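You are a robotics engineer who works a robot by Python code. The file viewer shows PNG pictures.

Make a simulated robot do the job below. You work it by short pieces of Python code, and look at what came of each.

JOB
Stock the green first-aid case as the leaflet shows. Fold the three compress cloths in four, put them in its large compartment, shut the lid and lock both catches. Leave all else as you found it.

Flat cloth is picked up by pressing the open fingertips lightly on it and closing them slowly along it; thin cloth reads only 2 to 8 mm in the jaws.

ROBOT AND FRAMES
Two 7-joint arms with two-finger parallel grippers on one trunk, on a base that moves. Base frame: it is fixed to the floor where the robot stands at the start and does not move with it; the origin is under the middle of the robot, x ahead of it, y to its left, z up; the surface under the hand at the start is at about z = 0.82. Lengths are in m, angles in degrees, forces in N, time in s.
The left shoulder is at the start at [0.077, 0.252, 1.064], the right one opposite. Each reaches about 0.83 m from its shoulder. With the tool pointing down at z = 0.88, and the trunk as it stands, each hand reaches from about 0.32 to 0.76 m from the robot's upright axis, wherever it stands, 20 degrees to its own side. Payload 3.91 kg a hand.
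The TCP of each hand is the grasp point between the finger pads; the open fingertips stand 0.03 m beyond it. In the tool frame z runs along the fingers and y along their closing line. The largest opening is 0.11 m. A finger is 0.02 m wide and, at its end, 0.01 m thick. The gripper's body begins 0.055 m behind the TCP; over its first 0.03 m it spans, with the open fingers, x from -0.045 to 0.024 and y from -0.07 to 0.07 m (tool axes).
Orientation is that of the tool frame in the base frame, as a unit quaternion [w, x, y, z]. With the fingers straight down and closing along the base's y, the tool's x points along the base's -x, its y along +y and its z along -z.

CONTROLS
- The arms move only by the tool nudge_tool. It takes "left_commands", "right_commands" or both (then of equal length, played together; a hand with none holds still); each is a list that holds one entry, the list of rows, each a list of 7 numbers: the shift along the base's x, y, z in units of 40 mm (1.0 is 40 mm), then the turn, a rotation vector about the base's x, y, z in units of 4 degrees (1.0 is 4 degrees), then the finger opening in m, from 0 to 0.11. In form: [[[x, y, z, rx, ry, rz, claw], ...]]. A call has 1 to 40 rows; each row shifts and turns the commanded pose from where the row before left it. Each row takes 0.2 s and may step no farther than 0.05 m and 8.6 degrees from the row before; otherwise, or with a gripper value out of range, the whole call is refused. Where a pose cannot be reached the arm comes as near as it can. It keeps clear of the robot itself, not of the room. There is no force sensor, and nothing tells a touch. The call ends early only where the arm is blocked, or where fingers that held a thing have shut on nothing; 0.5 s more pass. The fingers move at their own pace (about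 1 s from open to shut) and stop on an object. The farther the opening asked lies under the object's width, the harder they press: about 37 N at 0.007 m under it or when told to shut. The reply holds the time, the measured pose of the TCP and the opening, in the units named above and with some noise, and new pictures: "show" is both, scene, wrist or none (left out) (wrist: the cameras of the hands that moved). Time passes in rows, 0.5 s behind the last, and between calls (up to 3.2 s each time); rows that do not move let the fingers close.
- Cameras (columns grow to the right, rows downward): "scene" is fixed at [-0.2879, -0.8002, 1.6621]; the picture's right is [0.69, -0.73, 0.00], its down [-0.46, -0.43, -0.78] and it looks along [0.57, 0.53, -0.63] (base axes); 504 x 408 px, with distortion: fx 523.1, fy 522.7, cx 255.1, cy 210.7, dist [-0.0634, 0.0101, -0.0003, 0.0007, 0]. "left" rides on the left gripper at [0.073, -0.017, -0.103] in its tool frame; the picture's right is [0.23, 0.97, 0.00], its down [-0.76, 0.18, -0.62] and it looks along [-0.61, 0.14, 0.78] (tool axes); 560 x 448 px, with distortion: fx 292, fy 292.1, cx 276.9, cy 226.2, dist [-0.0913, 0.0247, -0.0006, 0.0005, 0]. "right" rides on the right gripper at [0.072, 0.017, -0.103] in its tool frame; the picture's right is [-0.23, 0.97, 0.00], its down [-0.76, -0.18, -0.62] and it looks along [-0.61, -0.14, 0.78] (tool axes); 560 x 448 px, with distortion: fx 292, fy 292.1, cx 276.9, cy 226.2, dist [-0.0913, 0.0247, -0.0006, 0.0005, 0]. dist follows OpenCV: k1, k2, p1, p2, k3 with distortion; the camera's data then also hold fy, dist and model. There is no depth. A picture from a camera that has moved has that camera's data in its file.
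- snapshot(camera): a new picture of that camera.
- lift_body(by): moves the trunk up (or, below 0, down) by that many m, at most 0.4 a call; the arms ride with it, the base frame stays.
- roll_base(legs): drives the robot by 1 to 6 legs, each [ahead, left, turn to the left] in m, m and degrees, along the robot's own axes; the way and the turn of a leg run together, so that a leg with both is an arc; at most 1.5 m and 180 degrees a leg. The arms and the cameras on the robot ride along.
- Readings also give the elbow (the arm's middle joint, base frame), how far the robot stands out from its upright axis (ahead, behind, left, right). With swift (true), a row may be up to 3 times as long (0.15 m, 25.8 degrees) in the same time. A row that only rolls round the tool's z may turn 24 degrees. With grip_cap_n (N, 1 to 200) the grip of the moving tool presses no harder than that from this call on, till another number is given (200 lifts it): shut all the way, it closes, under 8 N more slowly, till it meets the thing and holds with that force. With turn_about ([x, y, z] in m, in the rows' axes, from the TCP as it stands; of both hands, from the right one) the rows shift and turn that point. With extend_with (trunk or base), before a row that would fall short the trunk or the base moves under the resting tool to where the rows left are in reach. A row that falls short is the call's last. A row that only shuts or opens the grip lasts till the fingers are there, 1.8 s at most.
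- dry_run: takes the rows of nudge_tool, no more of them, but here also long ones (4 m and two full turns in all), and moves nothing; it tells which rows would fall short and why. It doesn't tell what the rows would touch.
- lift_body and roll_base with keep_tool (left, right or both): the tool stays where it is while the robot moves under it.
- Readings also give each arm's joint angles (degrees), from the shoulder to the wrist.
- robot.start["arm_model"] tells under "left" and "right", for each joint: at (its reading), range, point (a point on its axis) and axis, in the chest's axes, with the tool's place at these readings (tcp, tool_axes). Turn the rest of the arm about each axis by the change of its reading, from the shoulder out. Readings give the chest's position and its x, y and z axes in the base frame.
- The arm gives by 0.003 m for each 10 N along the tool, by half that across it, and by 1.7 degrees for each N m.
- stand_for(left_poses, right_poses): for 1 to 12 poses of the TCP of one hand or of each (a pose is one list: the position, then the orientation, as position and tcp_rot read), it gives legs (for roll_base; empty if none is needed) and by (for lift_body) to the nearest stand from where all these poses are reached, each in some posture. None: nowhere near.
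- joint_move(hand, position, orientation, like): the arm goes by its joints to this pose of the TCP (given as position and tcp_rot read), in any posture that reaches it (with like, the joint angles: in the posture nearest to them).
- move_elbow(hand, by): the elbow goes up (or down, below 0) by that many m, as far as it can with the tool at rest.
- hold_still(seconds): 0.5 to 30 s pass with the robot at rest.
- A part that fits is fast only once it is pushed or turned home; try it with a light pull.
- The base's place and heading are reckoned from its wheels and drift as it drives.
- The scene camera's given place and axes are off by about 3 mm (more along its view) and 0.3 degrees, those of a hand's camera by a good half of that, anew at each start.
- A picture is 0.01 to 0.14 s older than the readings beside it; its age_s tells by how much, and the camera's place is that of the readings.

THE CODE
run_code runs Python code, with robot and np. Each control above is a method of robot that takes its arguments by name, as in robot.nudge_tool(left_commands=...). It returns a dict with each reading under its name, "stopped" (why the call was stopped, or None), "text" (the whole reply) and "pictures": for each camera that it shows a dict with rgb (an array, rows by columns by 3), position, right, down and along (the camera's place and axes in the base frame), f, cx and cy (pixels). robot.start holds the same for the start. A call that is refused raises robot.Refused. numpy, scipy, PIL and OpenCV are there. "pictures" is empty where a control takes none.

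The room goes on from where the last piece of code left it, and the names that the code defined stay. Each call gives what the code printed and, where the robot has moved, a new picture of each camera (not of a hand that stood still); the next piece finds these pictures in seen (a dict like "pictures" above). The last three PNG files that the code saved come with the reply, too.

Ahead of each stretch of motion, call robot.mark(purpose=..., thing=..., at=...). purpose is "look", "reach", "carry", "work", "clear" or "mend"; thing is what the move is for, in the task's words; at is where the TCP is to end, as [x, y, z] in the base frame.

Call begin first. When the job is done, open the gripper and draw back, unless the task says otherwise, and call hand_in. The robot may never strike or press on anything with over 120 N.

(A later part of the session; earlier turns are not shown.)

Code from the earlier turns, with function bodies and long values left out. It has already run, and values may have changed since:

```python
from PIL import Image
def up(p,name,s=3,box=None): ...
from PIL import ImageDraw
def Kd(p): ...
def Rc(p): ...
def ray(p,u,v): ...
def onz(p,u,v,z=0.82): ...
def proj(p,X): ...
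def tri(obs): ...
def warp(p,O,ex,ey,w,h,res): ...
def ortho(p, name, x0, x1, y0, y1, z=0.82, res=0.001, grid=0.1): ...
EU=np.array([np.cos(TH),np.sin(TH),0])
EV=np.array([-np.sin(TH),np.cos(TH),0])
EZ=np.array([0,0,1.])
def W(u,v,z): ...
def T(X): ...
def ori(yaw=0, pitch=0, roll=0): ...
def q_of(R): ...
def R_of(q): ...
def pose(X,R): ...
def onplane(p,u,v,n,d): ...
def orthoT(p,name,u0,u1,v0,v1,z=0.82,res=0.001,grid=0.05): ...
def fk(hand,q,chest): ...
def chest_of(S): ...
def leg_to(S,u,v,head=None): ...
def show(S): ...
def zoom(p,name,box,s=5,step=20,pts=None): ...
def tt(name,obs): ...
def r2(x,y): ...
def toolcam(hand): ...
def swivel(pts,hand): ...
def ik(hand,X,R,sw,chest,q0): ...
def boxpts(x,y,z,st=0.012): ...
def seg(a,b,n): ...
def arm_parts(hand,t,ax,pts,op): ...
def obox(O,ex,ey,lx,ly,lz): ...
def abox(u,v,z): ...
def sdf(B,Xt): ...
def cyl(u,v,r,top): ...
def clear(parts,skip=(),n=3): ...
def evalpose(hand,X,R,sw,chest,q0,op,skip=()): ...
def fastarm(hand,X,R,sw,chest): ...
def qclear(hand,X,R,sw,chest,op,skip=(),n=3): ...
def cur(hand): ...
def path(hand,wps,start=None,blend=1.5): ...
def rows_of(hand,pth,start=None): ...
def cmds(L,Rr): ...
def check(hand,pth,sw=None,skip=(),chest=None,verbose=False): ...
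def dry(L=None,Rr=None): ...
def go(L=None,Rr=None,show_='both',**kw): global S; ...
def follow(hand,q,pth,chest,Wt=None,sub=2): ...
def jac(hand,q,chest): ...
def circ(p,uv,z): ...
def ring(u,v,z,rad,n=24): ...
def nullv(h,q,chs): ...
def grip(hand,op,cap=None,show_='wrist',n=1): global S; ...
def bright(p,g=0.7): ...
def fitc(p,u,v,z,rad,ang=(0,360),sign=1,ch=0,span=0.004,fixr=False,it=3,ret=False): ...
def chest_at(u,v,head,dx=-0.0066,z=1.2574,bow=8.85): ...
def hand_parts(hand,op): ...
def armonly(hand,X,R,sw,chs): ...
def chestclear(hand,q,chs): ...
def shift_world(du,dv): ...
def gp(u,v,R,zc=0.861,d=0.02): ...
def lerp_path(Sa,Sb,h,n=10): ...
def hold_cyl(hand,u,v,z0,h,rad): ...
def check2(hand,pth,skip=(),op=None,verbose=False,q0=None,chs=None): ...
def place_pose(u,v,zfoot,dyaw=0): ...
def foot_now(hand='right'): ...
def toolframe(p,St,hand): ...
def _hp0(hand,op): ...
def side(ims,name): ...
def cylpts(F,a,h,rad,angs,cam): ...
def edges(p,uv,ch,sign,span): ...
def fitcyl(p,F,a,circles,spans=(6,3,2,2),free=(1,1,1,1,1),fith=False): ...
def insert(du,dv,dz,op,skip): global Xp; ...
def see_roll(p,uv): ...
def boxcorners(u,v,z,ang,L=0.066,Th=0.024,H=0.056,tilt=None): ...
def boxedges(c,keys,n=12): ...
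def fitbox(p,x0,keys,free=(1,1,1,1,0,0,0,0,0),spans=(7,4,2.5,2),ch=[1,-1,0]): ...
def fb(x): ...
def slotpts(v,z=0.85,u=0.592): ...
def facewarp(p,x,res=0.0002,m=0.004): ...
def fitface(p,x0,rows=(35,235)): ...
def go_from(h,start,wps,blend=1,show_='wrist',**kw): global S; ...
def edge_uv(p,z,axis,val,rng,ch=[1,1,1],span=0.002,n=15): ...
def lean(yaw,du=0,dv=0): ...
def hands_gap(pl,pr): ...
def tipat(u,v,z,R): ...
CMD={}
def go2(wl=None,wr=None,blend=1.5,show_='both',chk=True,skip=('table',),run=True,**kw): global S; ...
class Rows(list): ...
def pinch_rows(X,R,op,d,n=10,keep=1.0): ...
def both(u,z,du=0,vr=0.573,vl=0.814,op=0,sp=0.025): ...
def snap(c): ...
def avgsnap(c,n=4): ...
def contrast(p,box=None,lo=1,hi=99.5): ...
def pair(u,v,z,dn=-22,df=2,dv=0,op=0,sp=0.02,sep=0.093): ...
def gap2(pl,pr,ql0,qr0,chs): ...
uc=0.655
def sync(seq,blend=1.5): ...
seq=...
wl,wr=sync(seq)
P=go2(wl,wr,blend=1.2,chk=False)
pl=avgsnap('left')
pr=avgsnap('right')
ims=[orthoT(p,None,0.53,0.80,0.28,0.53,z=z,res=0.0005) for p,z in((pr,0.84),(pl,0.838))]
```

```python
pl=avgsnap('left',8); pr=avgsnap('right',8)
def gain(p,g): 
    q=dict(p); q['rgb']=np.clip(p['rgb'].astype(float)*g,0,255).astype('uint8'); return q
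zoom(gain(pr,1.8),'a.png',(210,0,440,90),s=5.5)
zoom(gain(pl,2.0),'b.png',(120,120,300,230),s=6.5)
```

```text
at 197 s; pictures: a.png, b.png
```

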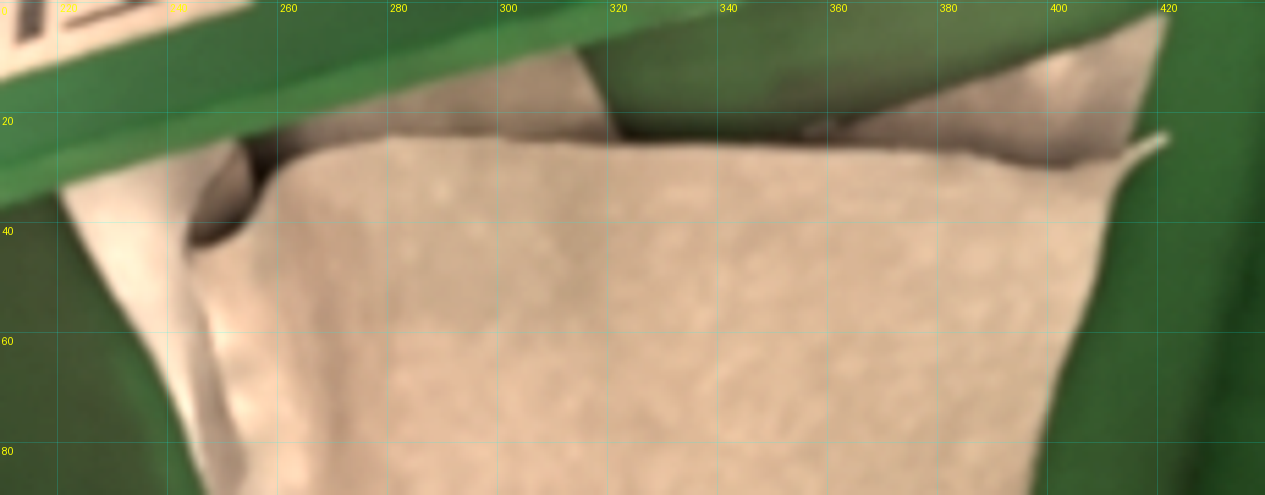

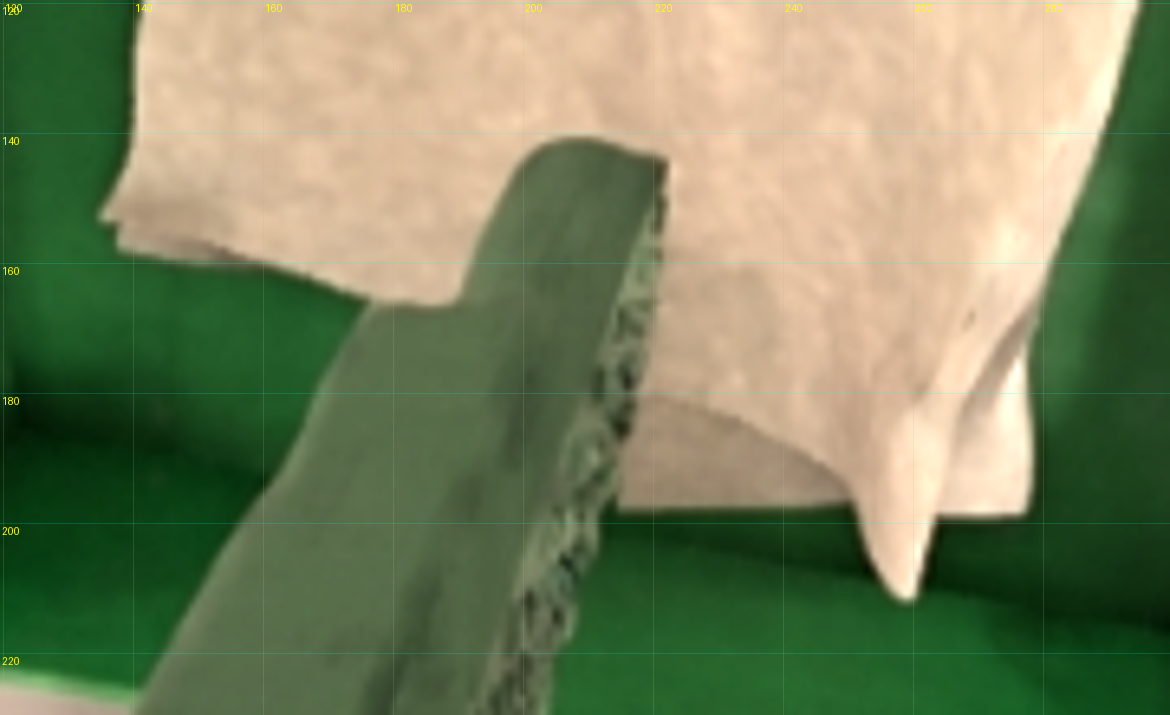

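```python
for nm,px in(('corner',(214.5,198)),('edge r',(277,198.5)),('edge mid',(240,197)),('top edge',(222,180)),('top edge2',(240,187))): print(nm,T(onz(pl,*px,0.829 if 'top' not in nm else 0.84)).round(4))
for nm,px in(('side a',(313.5,8)),('side b',(322.5,24)),('2nd corner',(421.5,2)),('2nd edge',(357,23))): print(nm,T(onz(pr,*px,0.831)).round(4))
for z in(0.835,0.84,0.845): print('top edge R',z,[T(onz(pr,*px,z)).round(3)[:2] for px in((280,24.5),(322,25.5),(360,26.5))])
print('top edge L',[T(onz(pl,*px,0.845)).round(3)[:2] for px in((240,187),(222,180),(185,166))])
Rv=ori(0)
wr=[(tipat(0.578,0.385,0.90,Rv),Rv,0.0,0.022),(tipat(0.578,0.388,0.845,Rv),Rv,0.0,0.015)]
Rl=lean(170,2,4)
wl=[(W(0.70,0.47,1.03),Rl,0.056,0.025)]
go2(wl,wr,run=False)
```

```text
corner [0.5733 0.4076 0.829 ]
edge r [0.5885 0.3402 0.829 ]
edge mid [0.5811 0.3802 0.829 ]
top edge [0.6054 0.401  0.84  ]
top edge2 [0.6013 0.382  0.84  ]
side a [0.5835 0.4053 0.831 ]
side b [0.5961 0.4107 0.831 ]
2nd corner [0.5972 0.4838 0.831 ]
2nd edge [0.6015 0.4366 0.831 ]
top edge R 0.835 [array([0.587, 0.38 ]), array([0.595, 0.41 ]), array([0.602, 0.438])]
top edge R 0.84 [array([0.585, 0.38 ]), array([0.593, 0.409]), array([0.6  , 0.437])]
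top edge R 0.845 [array([0.582, 0.38 ]), array([0.59 , 0.408]), array([0.597, 0.435])]
top edge L [array([0.605, 0.382]), array([0.609, 0.401]), array([0.616, 0.437])]
left rows 6 end sw 14 limit margins [63. 26. 40. 44. 82. 42. 92.] min clear [((0.032, 'cam', 'lid'), 0), ((0.033, 'cam', 'lid'), 1), ((0.035, 'cam', 'lid'), 2)]
right rows 9 end sw 16 limit margins [62. 36. 27. 12. 46. 39. 97.] min clear [((0.006, 'fing', 'wallF'), 7), ((0.006, 'fing', 'wallF'), 8), ((0.007, 'fing', 'wallF'), 5)]
hands gap (0.03, 'body', 'wrist') at 4 end (0.035, 'body', 'wrist')
every row is in reach
at 197 s; pictures: scene
```

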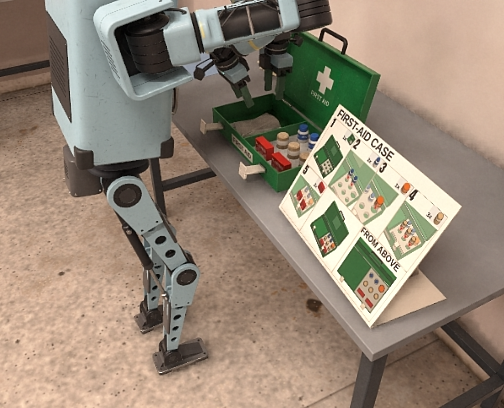

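```python
wr=[(tipat(0.581,0.386,0.90,Rv),Rv,0.0,0.022),(tipat(0.580,0.390,0.841,Rv),Rv,0.0,0.015)]
wl=[(W(0.705,0.47,1.03),Rl,0.056,0.025)]
robot.mark(purpose='mend',thing='short corner of the white compress cloth',at=[float(x) for x in wr[-1][0]])
P=go2(wl,wr,chk=False)
up(gain(P['right'],1.3),'a.png',s=2); zoom(gain(P['left'],1.7),'c.png',(200,40,500,260),s=4)
```

```text
left err mm [ 0.5 -1.6  0. ] deg 0.32
right err mm [ 0.6 -0.7 -0.6] deg 0.27
t 198.9 stopped None | base uv [0.2848 0.4225] head -0.1 out [0.52, 0.28, 0.4, 0.37] chest [0.273  0.4237 1.2571]
  left [0.7055 0.4684 1.03  ] ypr [169.8   1.1   4.1] open 0.0561 elb [0.613 0.765 1.289] [106.4, 20.6, -105.3, 98.7, -81.9, 73.2, 65.7]
  right [0.5806 0.3893 0.8704] ypr [ 0.1 -0.2 -0.1] open 0.0 elb [0.619 0.12  1.205] [93.0, 13.3, -119.9, 111.5, -108.1, 63.7, -76.1]
at 199 s; pictures: scene, right, left, a.png, c.png
```

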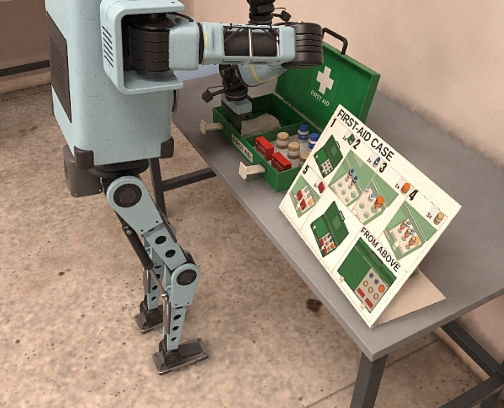

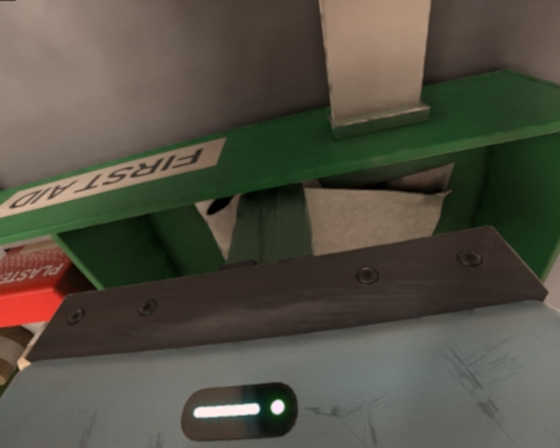

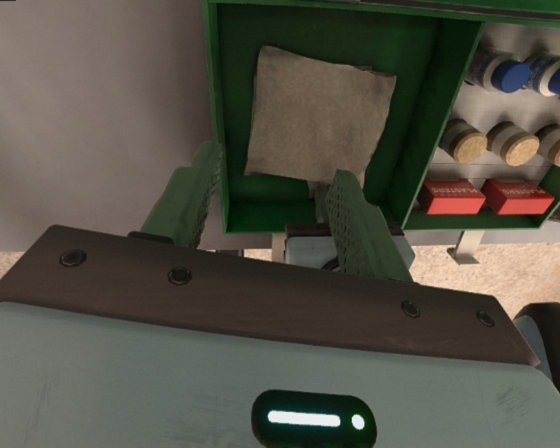

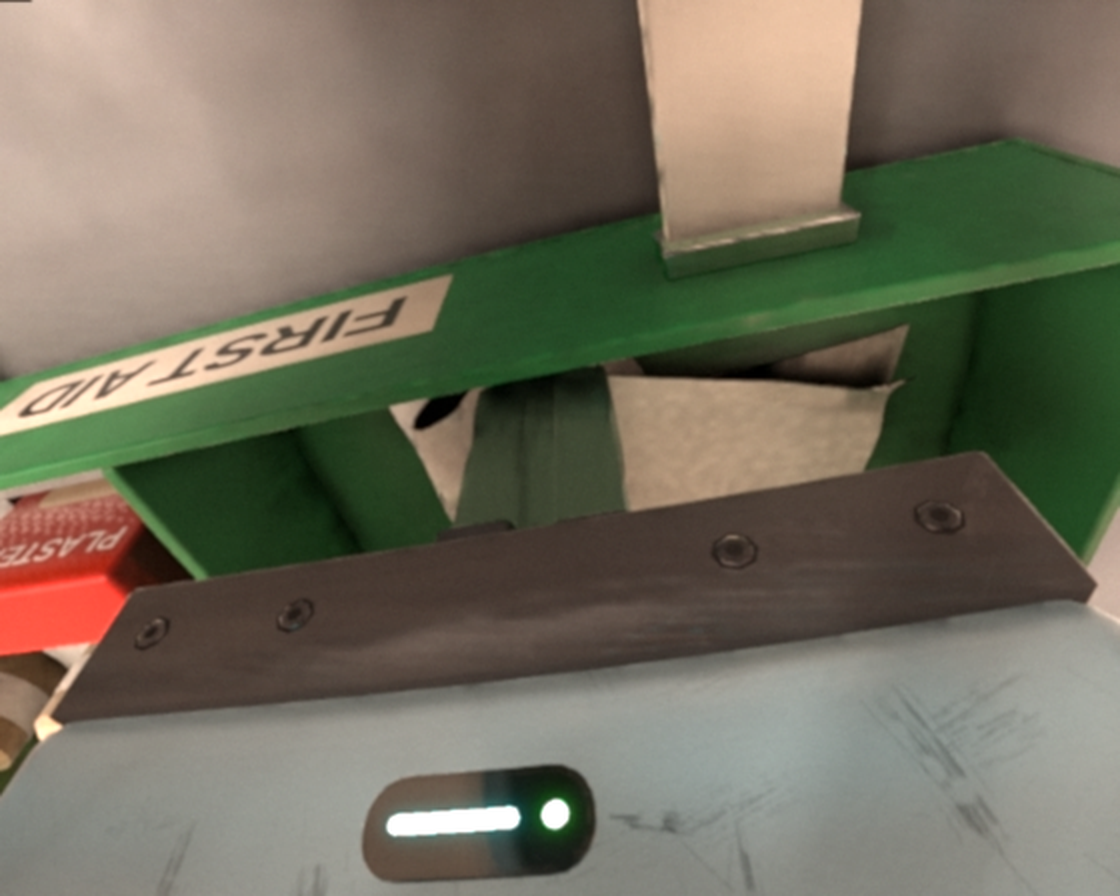

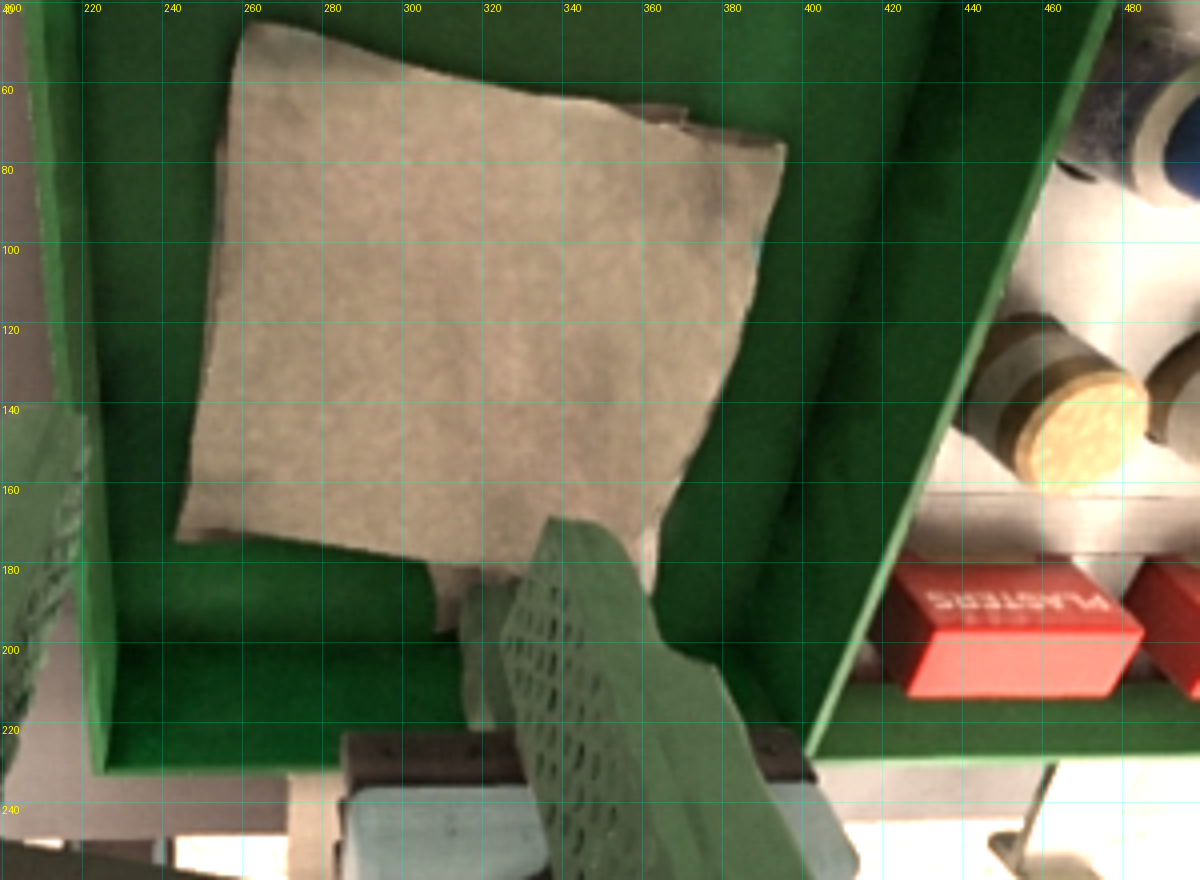

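```python
pl=P['left']
print('tip far-left',T(onz(pl,316,186,0.838)),'corner',T(onz(pl,309,198,0.829)),'top edge',T(onz(pl,315,181,0.835)),T(onz(pl,280,176,0.835)),'2nd corner',T(onz(pl,243.5,174.5,0.832)))
print('wall foot',T(onz(pl,280,201,0.827)),'rim',T(onz(pl,260,232,0.881)))
```

```text
tip far-left [0.5967 0.4025 0.838 ] corner [0.5729 0.4068 0.829 ] top edge [0.6018 0.404  0.835 ] [0.608  0.4464 0.835 ] 2nd corner [0.6078 0.4889 0.832 ]
wall foot [0.5665 0.4433 0.827 ] rim [0.5616 0.4699 0.881 ]
at 199 s; pictures: none, as the robot has not moved
```

```python
P=go2(None,[(tipat(0.578,0.392,0.831,Rv),Rv,0.0,0.005)],blend=0.5,chk=False,show_='none')
```

```text
right err mm [ 1.3 -1.   1. ] deg 0.12
t 199.7 stopped None | base uv [0.2848 0.4225] head -0.1 out [0.52, 0.28, 0.4, 0.37] chest [0.2729 0.4238 1.2571]
  left [0.7054 0.4683 1.0299] ypr [169.8   1.1   4.1] open 0.0561 elb [0.613 0.765 1.289] [106.4, 20.6, -105.3, 98.7, -81.9, 73.2, 65.7]
  right [0.5793 0.391  0.862 ] ypr [-0.  -0.1 -0. ] open 0.0 elb [0.618 0.122 1.199] [91.9, 12.8, -120.4, 110.5, -109.1, 63.3, -75.8]
at 200 s; pictures: scene, right
```

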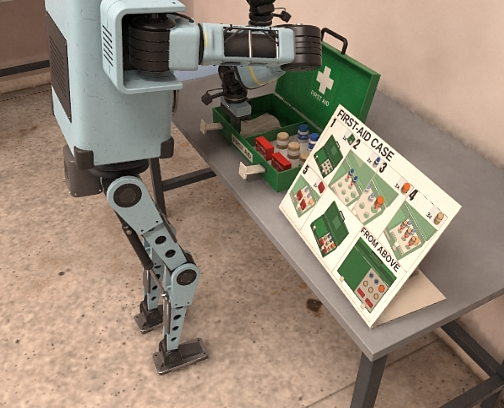

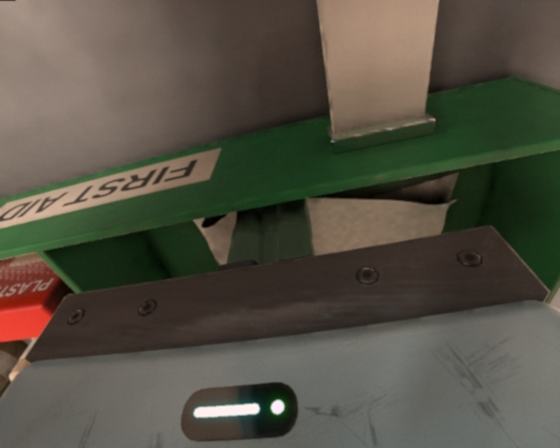

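```python
X=tipat(0.579,0.447,0.831,Rv)
robot.mark(purpose='mend',thing='short corner of the white compress cloth',at=[float(x) for x in X])
P=go2(None,[(X,Rv,0.0,0.007)],blend=1,chk=False)
pl=avgsnap('left')
up(gain(P['right'],1.3),'a.png',s=2); zoom(gain(pl,1.7),'c.png',(200,20,500,260),s=4)
```

```text
right err mm [ 0.6 -1.6  1. ] deg 0.17
t 201.9 stopped None | base uv [0.2848 0.4225] head -0.1 out [0.52, 0.28, 0.4, 0.32] chest [0.273  0.4236 1.2569]
  left [0.7054 0.4682 1.0299] ypr [169.8   1.1   4.1] open 0.0561 elb [0.613 0.766 1.288] [106.5, 20.6, -105.3, 98.7, -81.9, 73.2, 65.7]
  right [0.5796 0.4454 0.862 ] ypr [-0.  -0.1 -0.1] open 0.0 elb [0.621 0.174 1.192] [90.6, 4.0, -118.1, 103.0, -105.7, 64.6, -75.4]
at 202 s; pictures: scene, right, a.png, c.png
```

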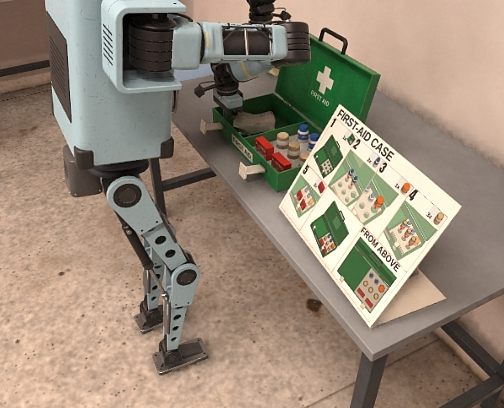

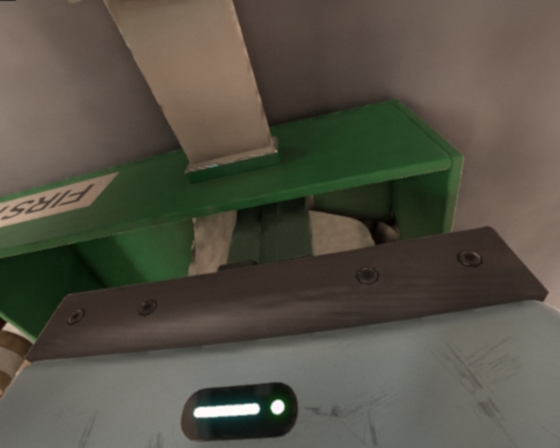

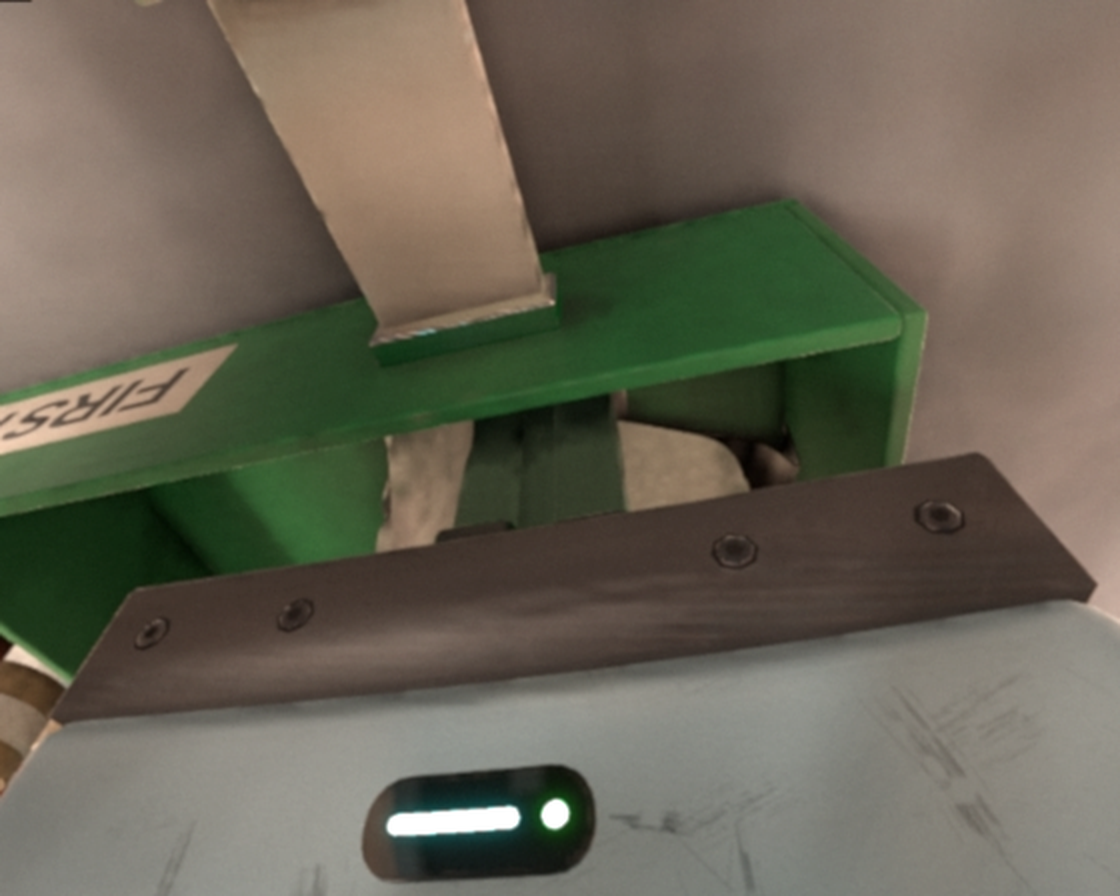

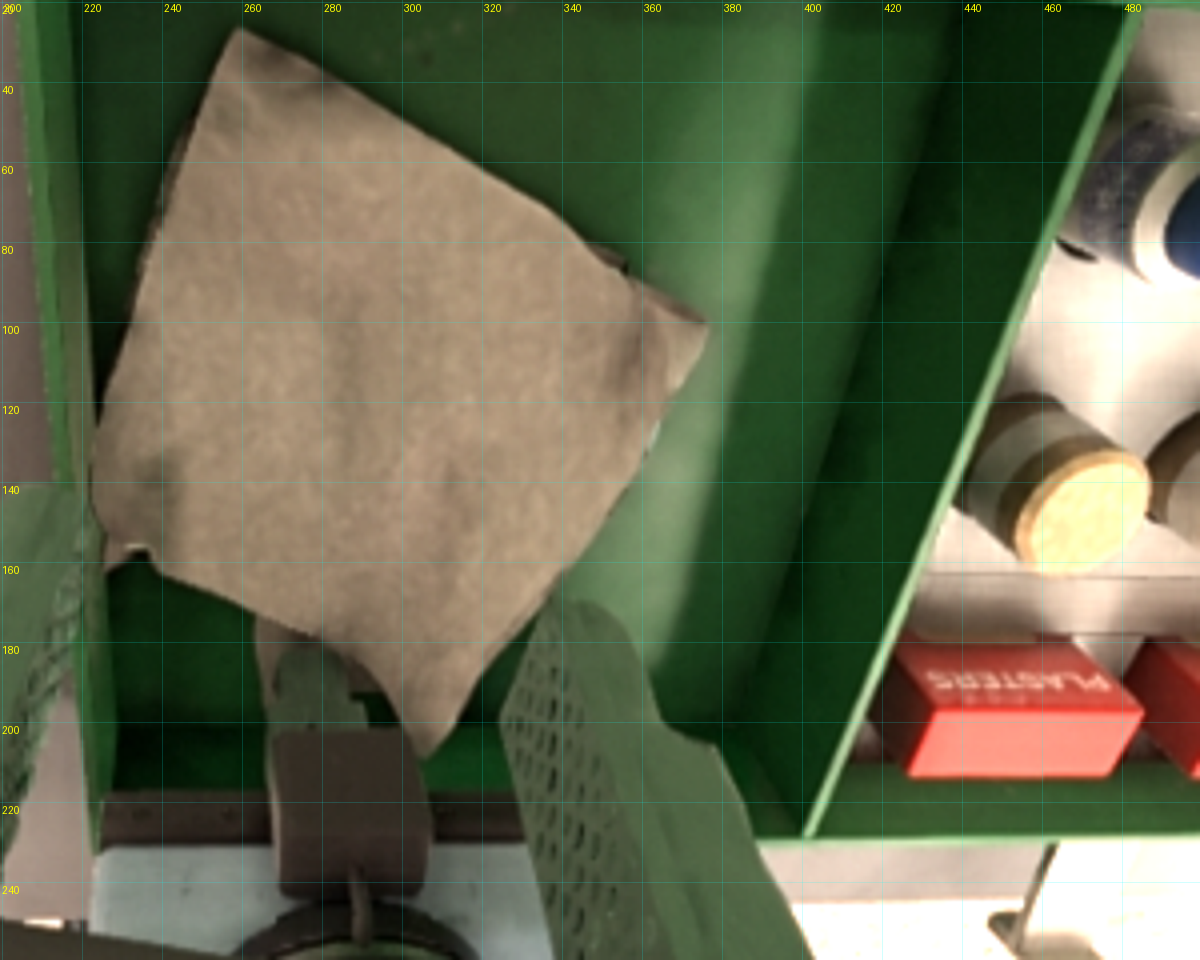

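```python
for nm,px,z in(('ridge near',(306,209),0.853),('ridge',(322,184),0.85),('ridge',(340,162),0.848),('ridge',(360,135),0.846),('fold far',(376,100),0.845),('far left',(259,26),0.833),('upper corner',(224,160),0.835),('low edge',(293,192),0.829),('low side',(263,178),0.829)): print(nm,T(onz(pl,*px,z)).round(4))
im=orthoT(gain(pl,1.7),'a.png',0.53,0.80,0.28,0.53,z=0.842,res=0.0003)
ps=avgsnap('scene',8); zoom(gain(ps,1.4),'b.png',(205,85,305,150),s=10,step=10)
```

```text
ridge near [0.5734 0.414  0.853 ]
ridge [0.6071 0.3989 0.85  ]
ridge [0.6346 0.3825 0.848 ]
ridge [0.6656 0.3662 0.846 ]
fold far [0.7019 0.3579 0.845 ]
far left [0.7572 0.4732 0.833 ]
upper corner [0.6278 0.5099 0.835 ]
low edge [0.5817 0.4279 0.829 ]
low side [0.6014 0.4657 0.829 ]
at 202 s; pictures: a.png, b.png
```

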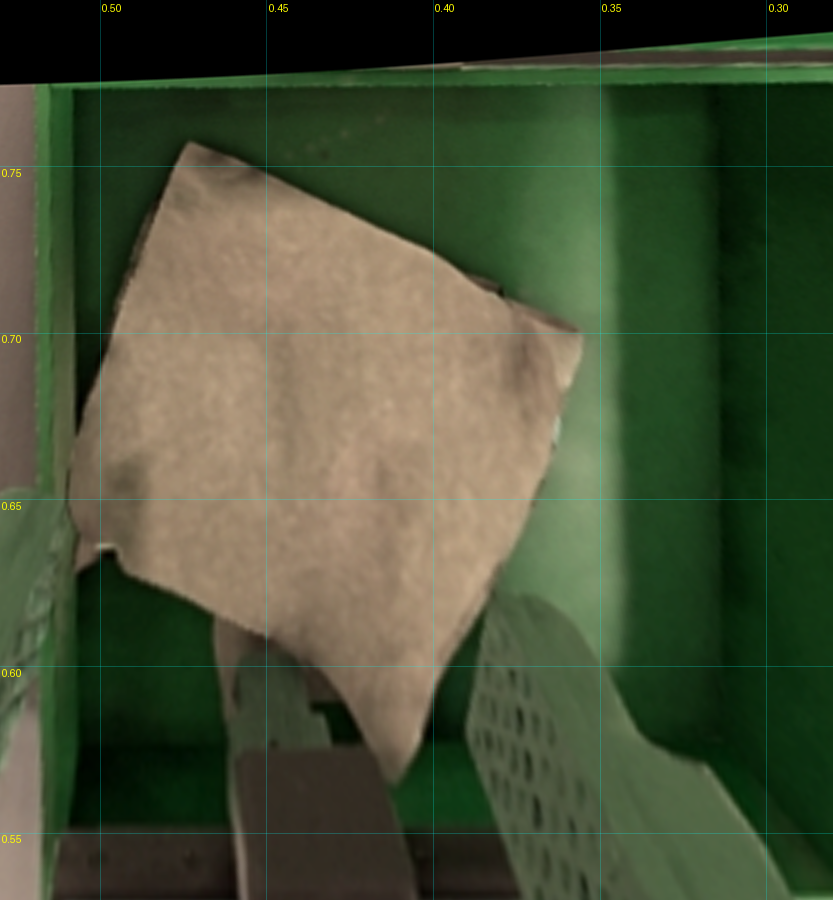

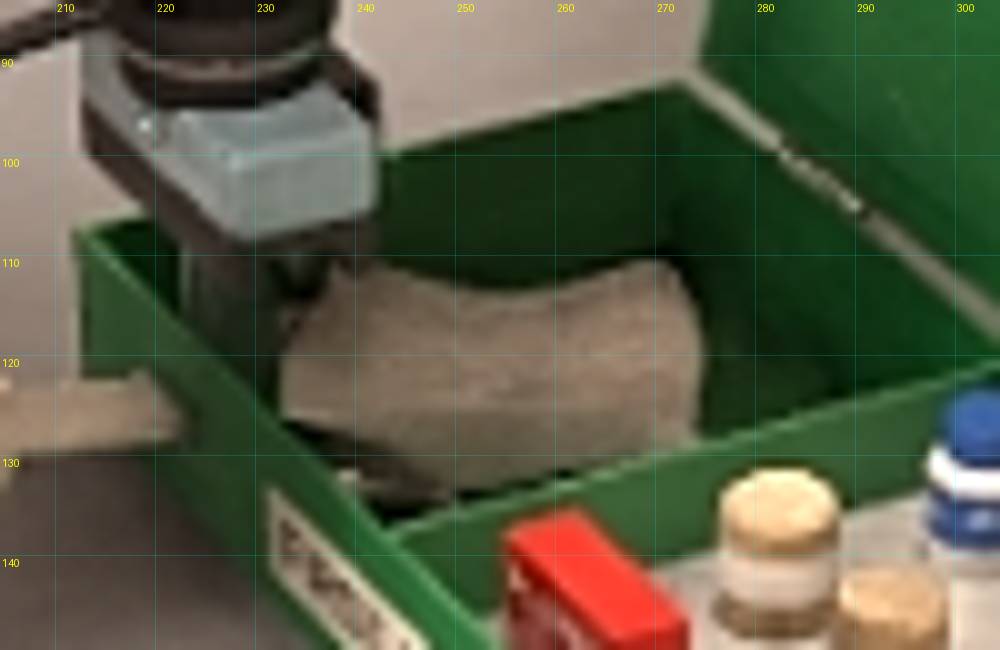

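```python
LR=np.array([-0.0035,-0.006])   # right told = left told + LR
ang=-22; nrm=np.array([-np.sin(np.radians(ang)),np.cos(np.radians(ang))])
pn=np.array([0.603,0.400])+LR+0.016*nrm; pf=np.array([0.684,0.362])+0.016*nrm
Rn=ori(ang,17); Rf=ori(180+ang,9)
print(pn,pf)
wr=[(tipat(0.582,0.447,0.875,Rv),Rv,0.0,0.02),(tipat(pn[0],pn[1],0.885,Rn),Rn,0.044,0.025),(tipat(pn[0],pn[1],0.872,Rn),Rn,0.044,0.015)]
wl=[(CMD['left'][0],None,0.05,0.02,2.5),(tipat(pf[0]+0.005,pf[1]+0.01,0.92,Rf),Rf,0.044,0.025),(tipat(pf[0],pf[1],0.868,Rf),Rf,0.044,0.018)]
go2(wl,wr,run=False)
```

```text
[0.6055 0.4088] [0.69   0.3768]
left rows 12 end sw 13 limit margins [ 64.  20.  36.  45.  81.  38. 106.] min clear [((-0.006, 'cam', 'lid'), 11), ((-0.005, 'cam', 'lid'), 10), ((-0.003, 'cam', 'lid'), 9)]
right rows 9 end sw 16 limit margins [73. 27. 27. 30. 46. 38. 97.] min clear [((0.007, 'fing', 'wallF'), 0), ((0.008, 'fing', 'wallF'), 1), ((0.011, 'fing', 'wallF'), 2)]
hands gap (0.006, 'body', 'shell') at 0 end (0.006, 'shell', 'shell')
every row is in reach
at 202 s; pictures: scene
```

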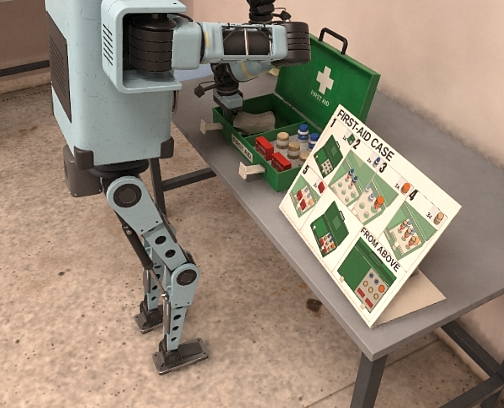

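```python
for yn,dn,vn,yf,df,vf in((-18,-20,0,162,8,-1),(-18,-22,1,162,9,0),(-15,-22,0,165,8,0)):
    Rn=lean(yn,dn,vn); Rf=lean(yf,df,vf)
    wr=[(tipat(0.582,0.446,0.85,Rv),Rv,0.0,0.012),(tipat(0.590,0.435,0.885,lean(-5,-8,0)),lean(-5,-8,0),0.01,0.02),(tipat(pn[0],pn[1],0.882,Rn),Rn,0.044,0.025),(tipat(pn[0],pn[1],0.872,Rn),Rn,0.044,0.015)]
    wl=[(CMD['left'][0]+0.018*EU+0.01*EV,lean(168,5,4),0.05,0.012,3),(tipat(pf[0]+0.012,pf[1]+0.03,0.94,Rf),lean(yf,df-2,vf+1),0.044,0.025),(tipat(pf[0],pf[1],0.868,Rf),Rf,0.044,0.018)]
    pL=path('left',wl,start=CMD['left']); pR=path('right',wr,start=CMD['right'])
    qL=check2('left',pL,skip=('table',)); qR=check2('right',pR,skip=('table',)); hands_gap(pL,pR); hands_gap(pL[2:],pR[2:])
    print('roll',np.degrees(np.arcsin(Rn.as_matrix()[2,1])),np.degrees(np.arcsin(Rf.as_matrix()[2,1])))
```

```text
left rows 13 end sw 13 limit margins [ 64.  22.  36.  46.  80.  40. 107.] min clear [((-0.004, 'cam', 'lid'), 12), ((-0.003, 'cam', 'lid'), 11), ((-0.002, 'cam', 'lid'), 10)]
right rows 9 end sw 15 limit margins [73. 27. 26. 25. 36. 40. 97.] min clear [((0.008, 'fing', 'wallF'), 0), ((0.009, 'fing', 'wallF'), 1), ((0.011, 'fing', 'wallF'), 2)]
hands gap (0.007, 'body', 'shell') at 0 end (0.029, 'shell', 'shell')
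hands gap (0.027, 'body', 'shell') at 0 end (0.029, 'shell', 'shell')
roll 6.066923972783012 1.5162417776675985
left rows 13 end sw 12 limit margins [ 64.  23.  37.  46.  81.  40. 107.] min clear [((-0.007, 'cam', 'lid'), 12), ((-0.006, 'cam', 'lid'), 11), ((-0.004, 'cam', 'lid'), 10)]
right rows 9 end sw 16 limit margins [73. 27. 26. 25. 35. 38. 97.] min clear [((0.008, 'fing', 'wallF'), 0), ((0.009, 'fing', 'wallF'), 1), ((0.011, 'fing', 'wallF'), 2)]
hands gap (0.007, 'body', 'shell') at 0 end (0.036, 'shell', 'shell')
hands gap (0.027, 'body', 'shell') at 0 end (0.036, 'shell', 'shell')
roll 5.713863526243389 2.770809891396785
left rows 13 end sw 13 limit margins [ 64.  23.  36.  46.  80.  40. 107.] min clear [((-0.003, 'cam', 'lid'), 11), ((-0.003, 'cam', 'lid'), 12), ((-0.001, 'cam', 'lid'), 10)]
right rows 8 end sw 16 limit margins [73. 27. 25. 24. 34. 39. 97.] min clear [((0.008, 'fing', 'wallF'), 0), ((0.009, 'fing', 'wallF'), 1), ((0.012, 'fing', 'wallF'), 2)]
hands gap (0.008, 'body', 'shell') at 0 end (0.036, 'shell', 'shell')
hands gap (0.03, 'body', 'shell') at 0 end (0.036, 'shell', 'shell')
roll 5.563871054325651 2.0642777282888964
at 202 s; pictures: none, as the robot has not moved
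```

```python
yn,dn,vn,yf,df,vf=-18,-21,1.5,162,9,0
Rn=lean(yn,dn,vn); Rf=lean(yf,df,vf)
wr=[(tipat(0.582,0.446,0.85,Rv),Rv,0.0,0.012),(tipat(0.590,0.435,0.885,lean(-5,-8,0)),lean(-5,-8,0),0.01,0.02),(tipat(pn[0],pn[1],0.882,Rn),Rn,0.044,0.025),(tipat(pn[0],pn[1],0.872,Rn),Rn,0.044,0.015)]
wl=[(CMD['left'][0]+0.018*EU+0.01*EV,lean(168,5,4),0.05,0.012,3),(tipat(pf[0]+0.012,pf[1]+0.03,0.94,Rf),lean(yf,df-2,vf+1),0.044,0.025),(tipat(pf[0],pf[1],0.868,Rf),Rf,0.044,0.018)]
robot.mark(purpose='mend',thing='fold of the white compress cloth, to lay it anew',at=[float(x) for x in wr[-1][0]])
P=go2(wl,wr)
pl=avgsnap('left'); pr=avgsnap('right')
up(gain(pr,1.5),'a.png',s=2); up(gain(pl,1.6),'c.png',s=2)
```

```text
left rows 13 end sw 12 limit margins [ 64.  23.  37.  46.  81.  40. 107.] min clear [((-0.007, 'cam', 'lid'), 12), ((-0.006, 'cam', 'lid'), 11), ((-0.004, 'cam', 'lid'), 10)]
right rows 9 end sw 16 limit margins [73. 27. 26. 25. 36. 38. 97.] min clear [((0.008, 'fing', 'wallF'), 0), ((0.009, 'fing', 'wallF'), 1), ((0.011, 'fing', 'wallF'), 2)]
hands gap (0.007, 'body', 'shell') at 0 end (0.033, 'shell', 'shell')
left err mm [ 1.1 -1.5 -0.2] deg 0.43
right err mm [ 0.8 -1.8 -0.4] deg 0.22
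t 204.9 stopped None | base uv [0.2848 0.4225] head -0.1 out [0.53, 0.28, 0.31, 0.34] chest [0.2736 0.4236 1.2563]
  left [0.6958 0.3753 0.8974] ypr [162.    8.4   2.4] open 0.044 elb [0.622 0.642 1.199] [91.6, -0.9, -110.6, 72.4, -82.3, 71.0, 53.9]
  right [0.5955 0.4078 0.8996] ypr [-19.   20.6   5.4] open 0.0442 elb [0.624 0.155 1.216] [95.2, 7.2, -120.7, 118.5, -128.3, 76.9, -39.1]
at 205 s; pictures: scene, right, left, a.png, c.png
```

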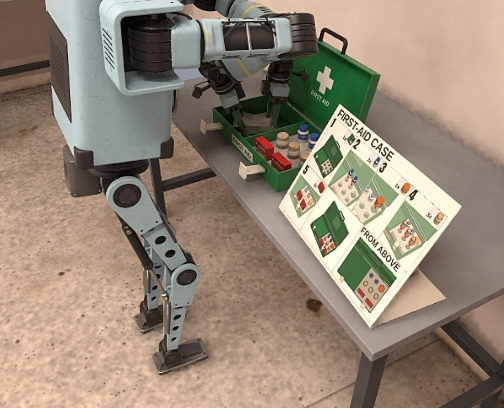

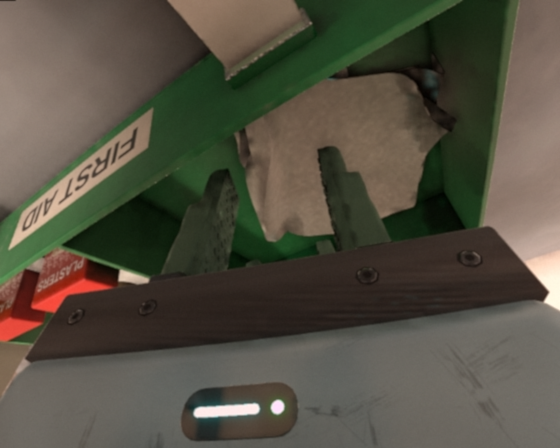

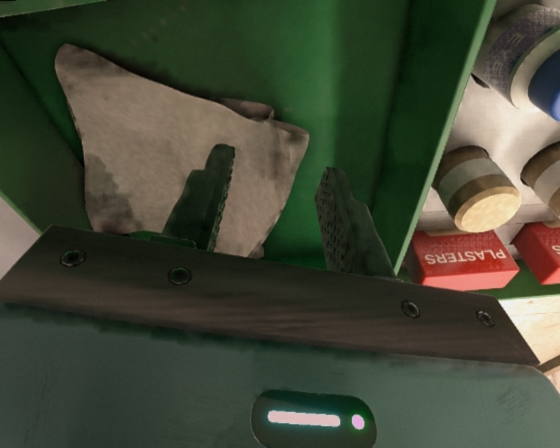

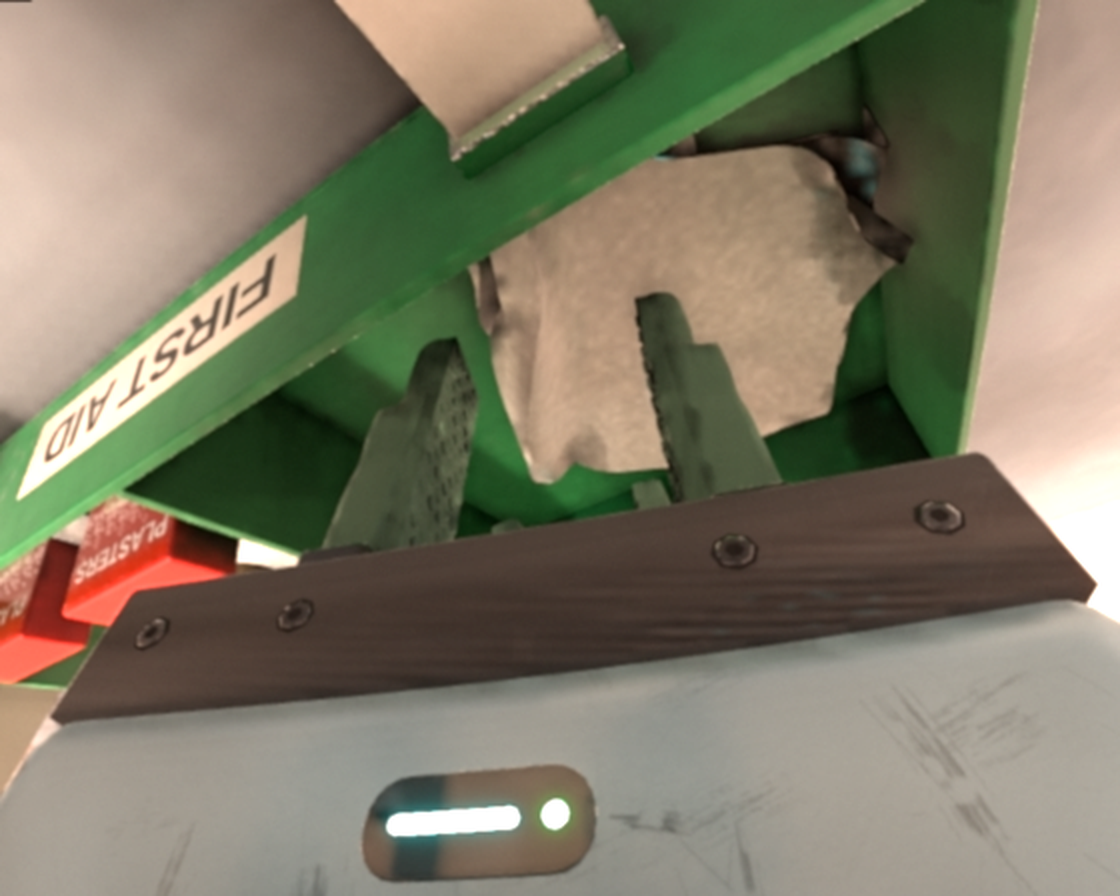

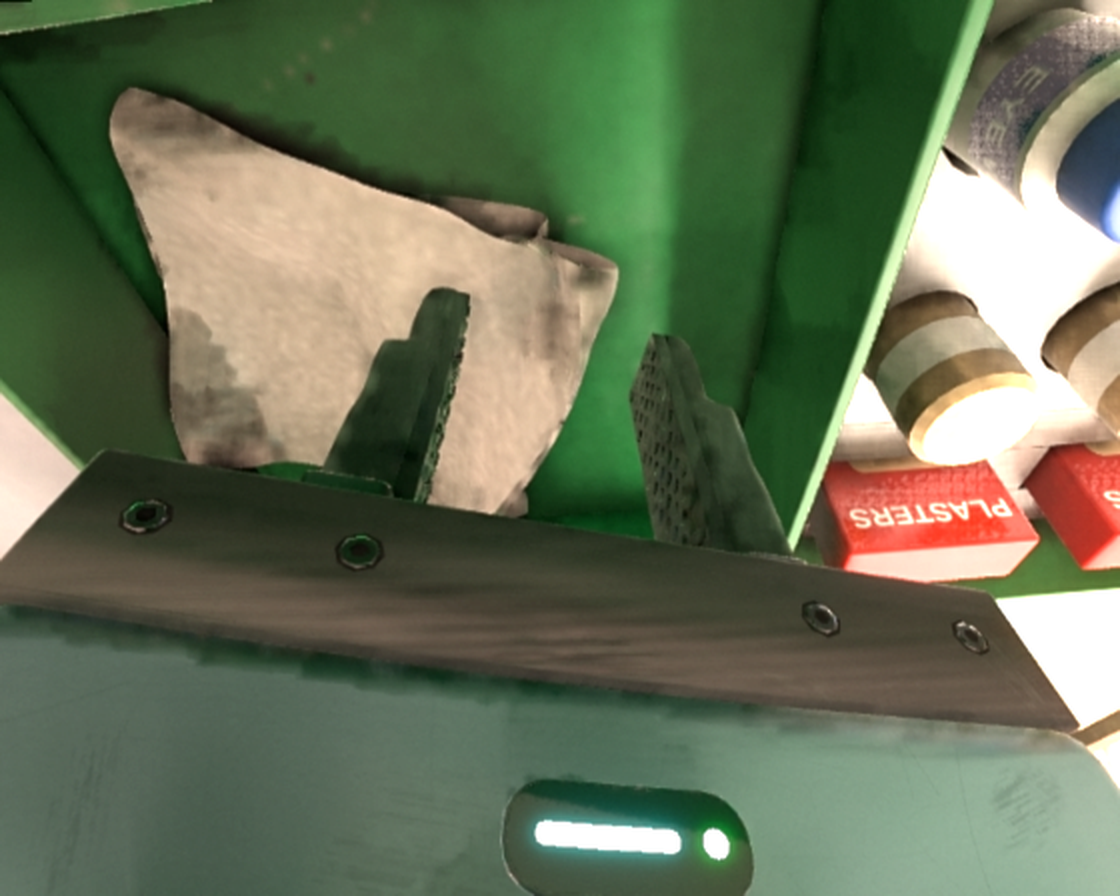

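```python
tt('fold far',[(pl,308.5,133),(pr,271,241)])
def tippts(u,v,z,R,op):
    M=R.as_matrix(); c=W(u,v,z); return np.array([c+M[:,0]*x+M[:,1]*s*(op/2+y) for s in(-1,1) for x in(-0.01,0.01) for y in(0,0.01)])
ptsL=tippts(pf[0],pf[1],0.830,Rf,0.044); ptsR=tippts(pn[0],pn[1],0.838,Rn,0.044)
ims=[]
for p,z,pts in((pr,0.843,ptsR),(pl,0.841,ptsL)):
    im=orthoT(gain(p,1.6),None,0.55,0.78,0.32,0.52,z=z,res=0.0004); d=ImageDraw.Draw(im)
    for X in pts:
        u,v,_=T(X); x=(0.52-v)/0.0004; y=(0.78-u)/0.0004; d.ellipse([x-2,y-2,x+2,y+2],fill=(255,0,255))
    ims.append(im)
side(ims,'a.png')
print(np.array([T(x) for x in ptsR]).round(4)); print(np.array([T(x) for x in ptsL]).round(4))
```

```text
fold far [0.7022 0.354  0.846 ] [0.0025, 0.0025]
[[0.6079 0.3848 0.8396]
 [0.605  0.3753 0.8387]
 [0.5902 0.3909 0.8326]
 [0.5873 0.3814 0.8317]
 [0.6208 0.4267 0.8434]
 [0.6237 0.4363 0.8443]
 [0.6031 0.4328 0.8364]
 [0.606  0.4423 0.8373]]
[[0.6873 0.4008 0.8304]
 [0.6904 0.4104 0.8299]
 [0.7061 0.3947 0.8274]
 [0.7092 0.4042 0.827 ]
 [0.6739 0.359  0.8326]
 [0.6708 0.3495 0.833 ]
 [0.6927 0.3528 0.8296]
 [0.6896 0.3433 0.8301]]
at 205 s; pictures: a.png
```

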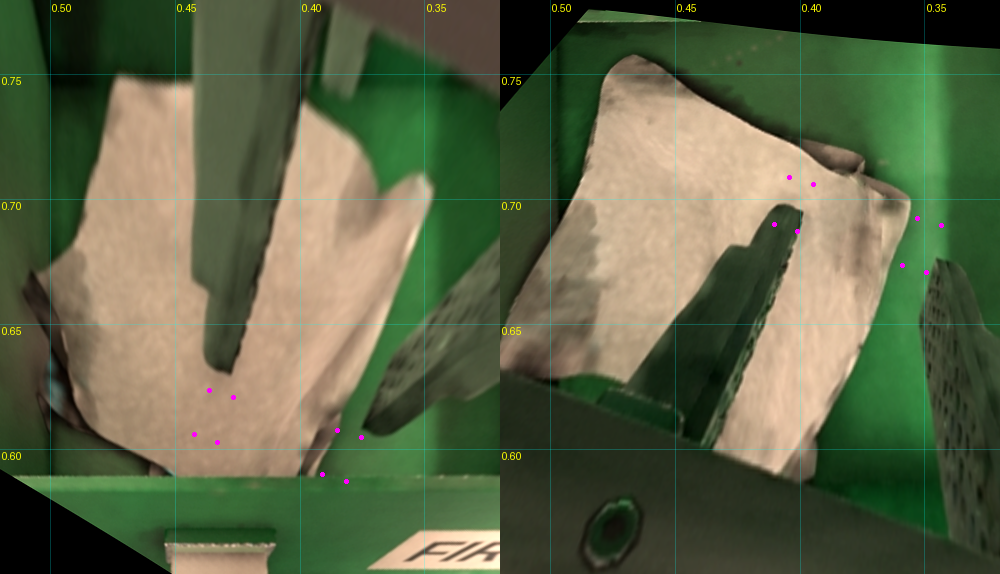

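```python
XR=tipat(pn[0],pn[1]-0.001,0.8395,Rn); XL=tipat(pf[0]-0.002,pf[1],0.8305,Rf)
robot.mark(purpose='mend',thing='fold of the white compress cloth, to lay it anew',at=[float(x) for x in XR])
dL=Rf.as_matrix()[:,1]*-1; dR=Rn.as_matrix()[:,1]
dL=dL-EZ*dL[2]; dR=dR-EZ*dR[2]; print(T(dL),T(dR))
pL=path('left',[(XL,Rf,0.044,0.012,3.3)],start=CMD['left'],blend=1); pR=path('right',[(XR,Rn,0.044,0.012,3.3)],start=CMD['right'],blend=1)
print(len(pL),len(pR))
pL=Rows(pL+list(pinch_rows(XL,Rf,0.044,dL,n=8,keep=0.5))[1:]); pR=Rows(pR+list(pinch_rows(XR,Rn,0.044,dR,n=8,keep=0.5))[1:])
P=go2(pL,pR)
up(gain(P['right'],1.5),'a.png',s=2); up(gain(P['left'],1.6),'c.png',s=2)
```

```text
[0.3052 0.9511 0.    ] [0.293  0.9522 0.    ]
5 5
left rows 15 end sw 13 limit margins [ 79.  21.  34.  67.  80.  44. 118.] min clear [((-0.017, 'cam', 'lid'), 12), ((-0.017, 'cam', 'lid'), 13), ((-0.017, 'cam', 'lid'), 14)]
right rows 15 end sw 15 limit margins [ 75.  28.  24.  26.  32.  38. 133.] min clear [((0.005, 'fing', 'wallF'), 4), ((0.007, 'fing', 'wallF'), 3), ((0.007, 'fing', 'wallF'), 5)]
hands gap (0.031, 'shell', 'shell') at 3 end (0.031, 'shell', 'shell')
left err mm [ 0.8 -1.8  0.3] deg 0.21
right err mm [ 0.5 -1.9 -0.2] deg 0.21
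t 212.8 stopped None | base uv [0.2848 0.4225] head -0.1 out [0.53, 0.28, 0.31, 0.33] chest [0.273  0.4236 1.2567]
  left [0.6965 0.3845 0.8604] ypr [161.7   8.5   2.9] open 0.0077 elb [0.617 0.643 1.177] [87.6, -0.8, -112.3, 69.4, -84.1, 68.2, 51.5]
  right [0.5982 0.4162 0.8673] ypr [-19.1  20.5   5.5] open 0.0035 elb [0.622 0.168 1.195] [91.6, 4.9, -123.2, 113.2, -131.0, 74.5, -39.0]
at 213 s; pictures: scene, right, left, a.png, c.png
```

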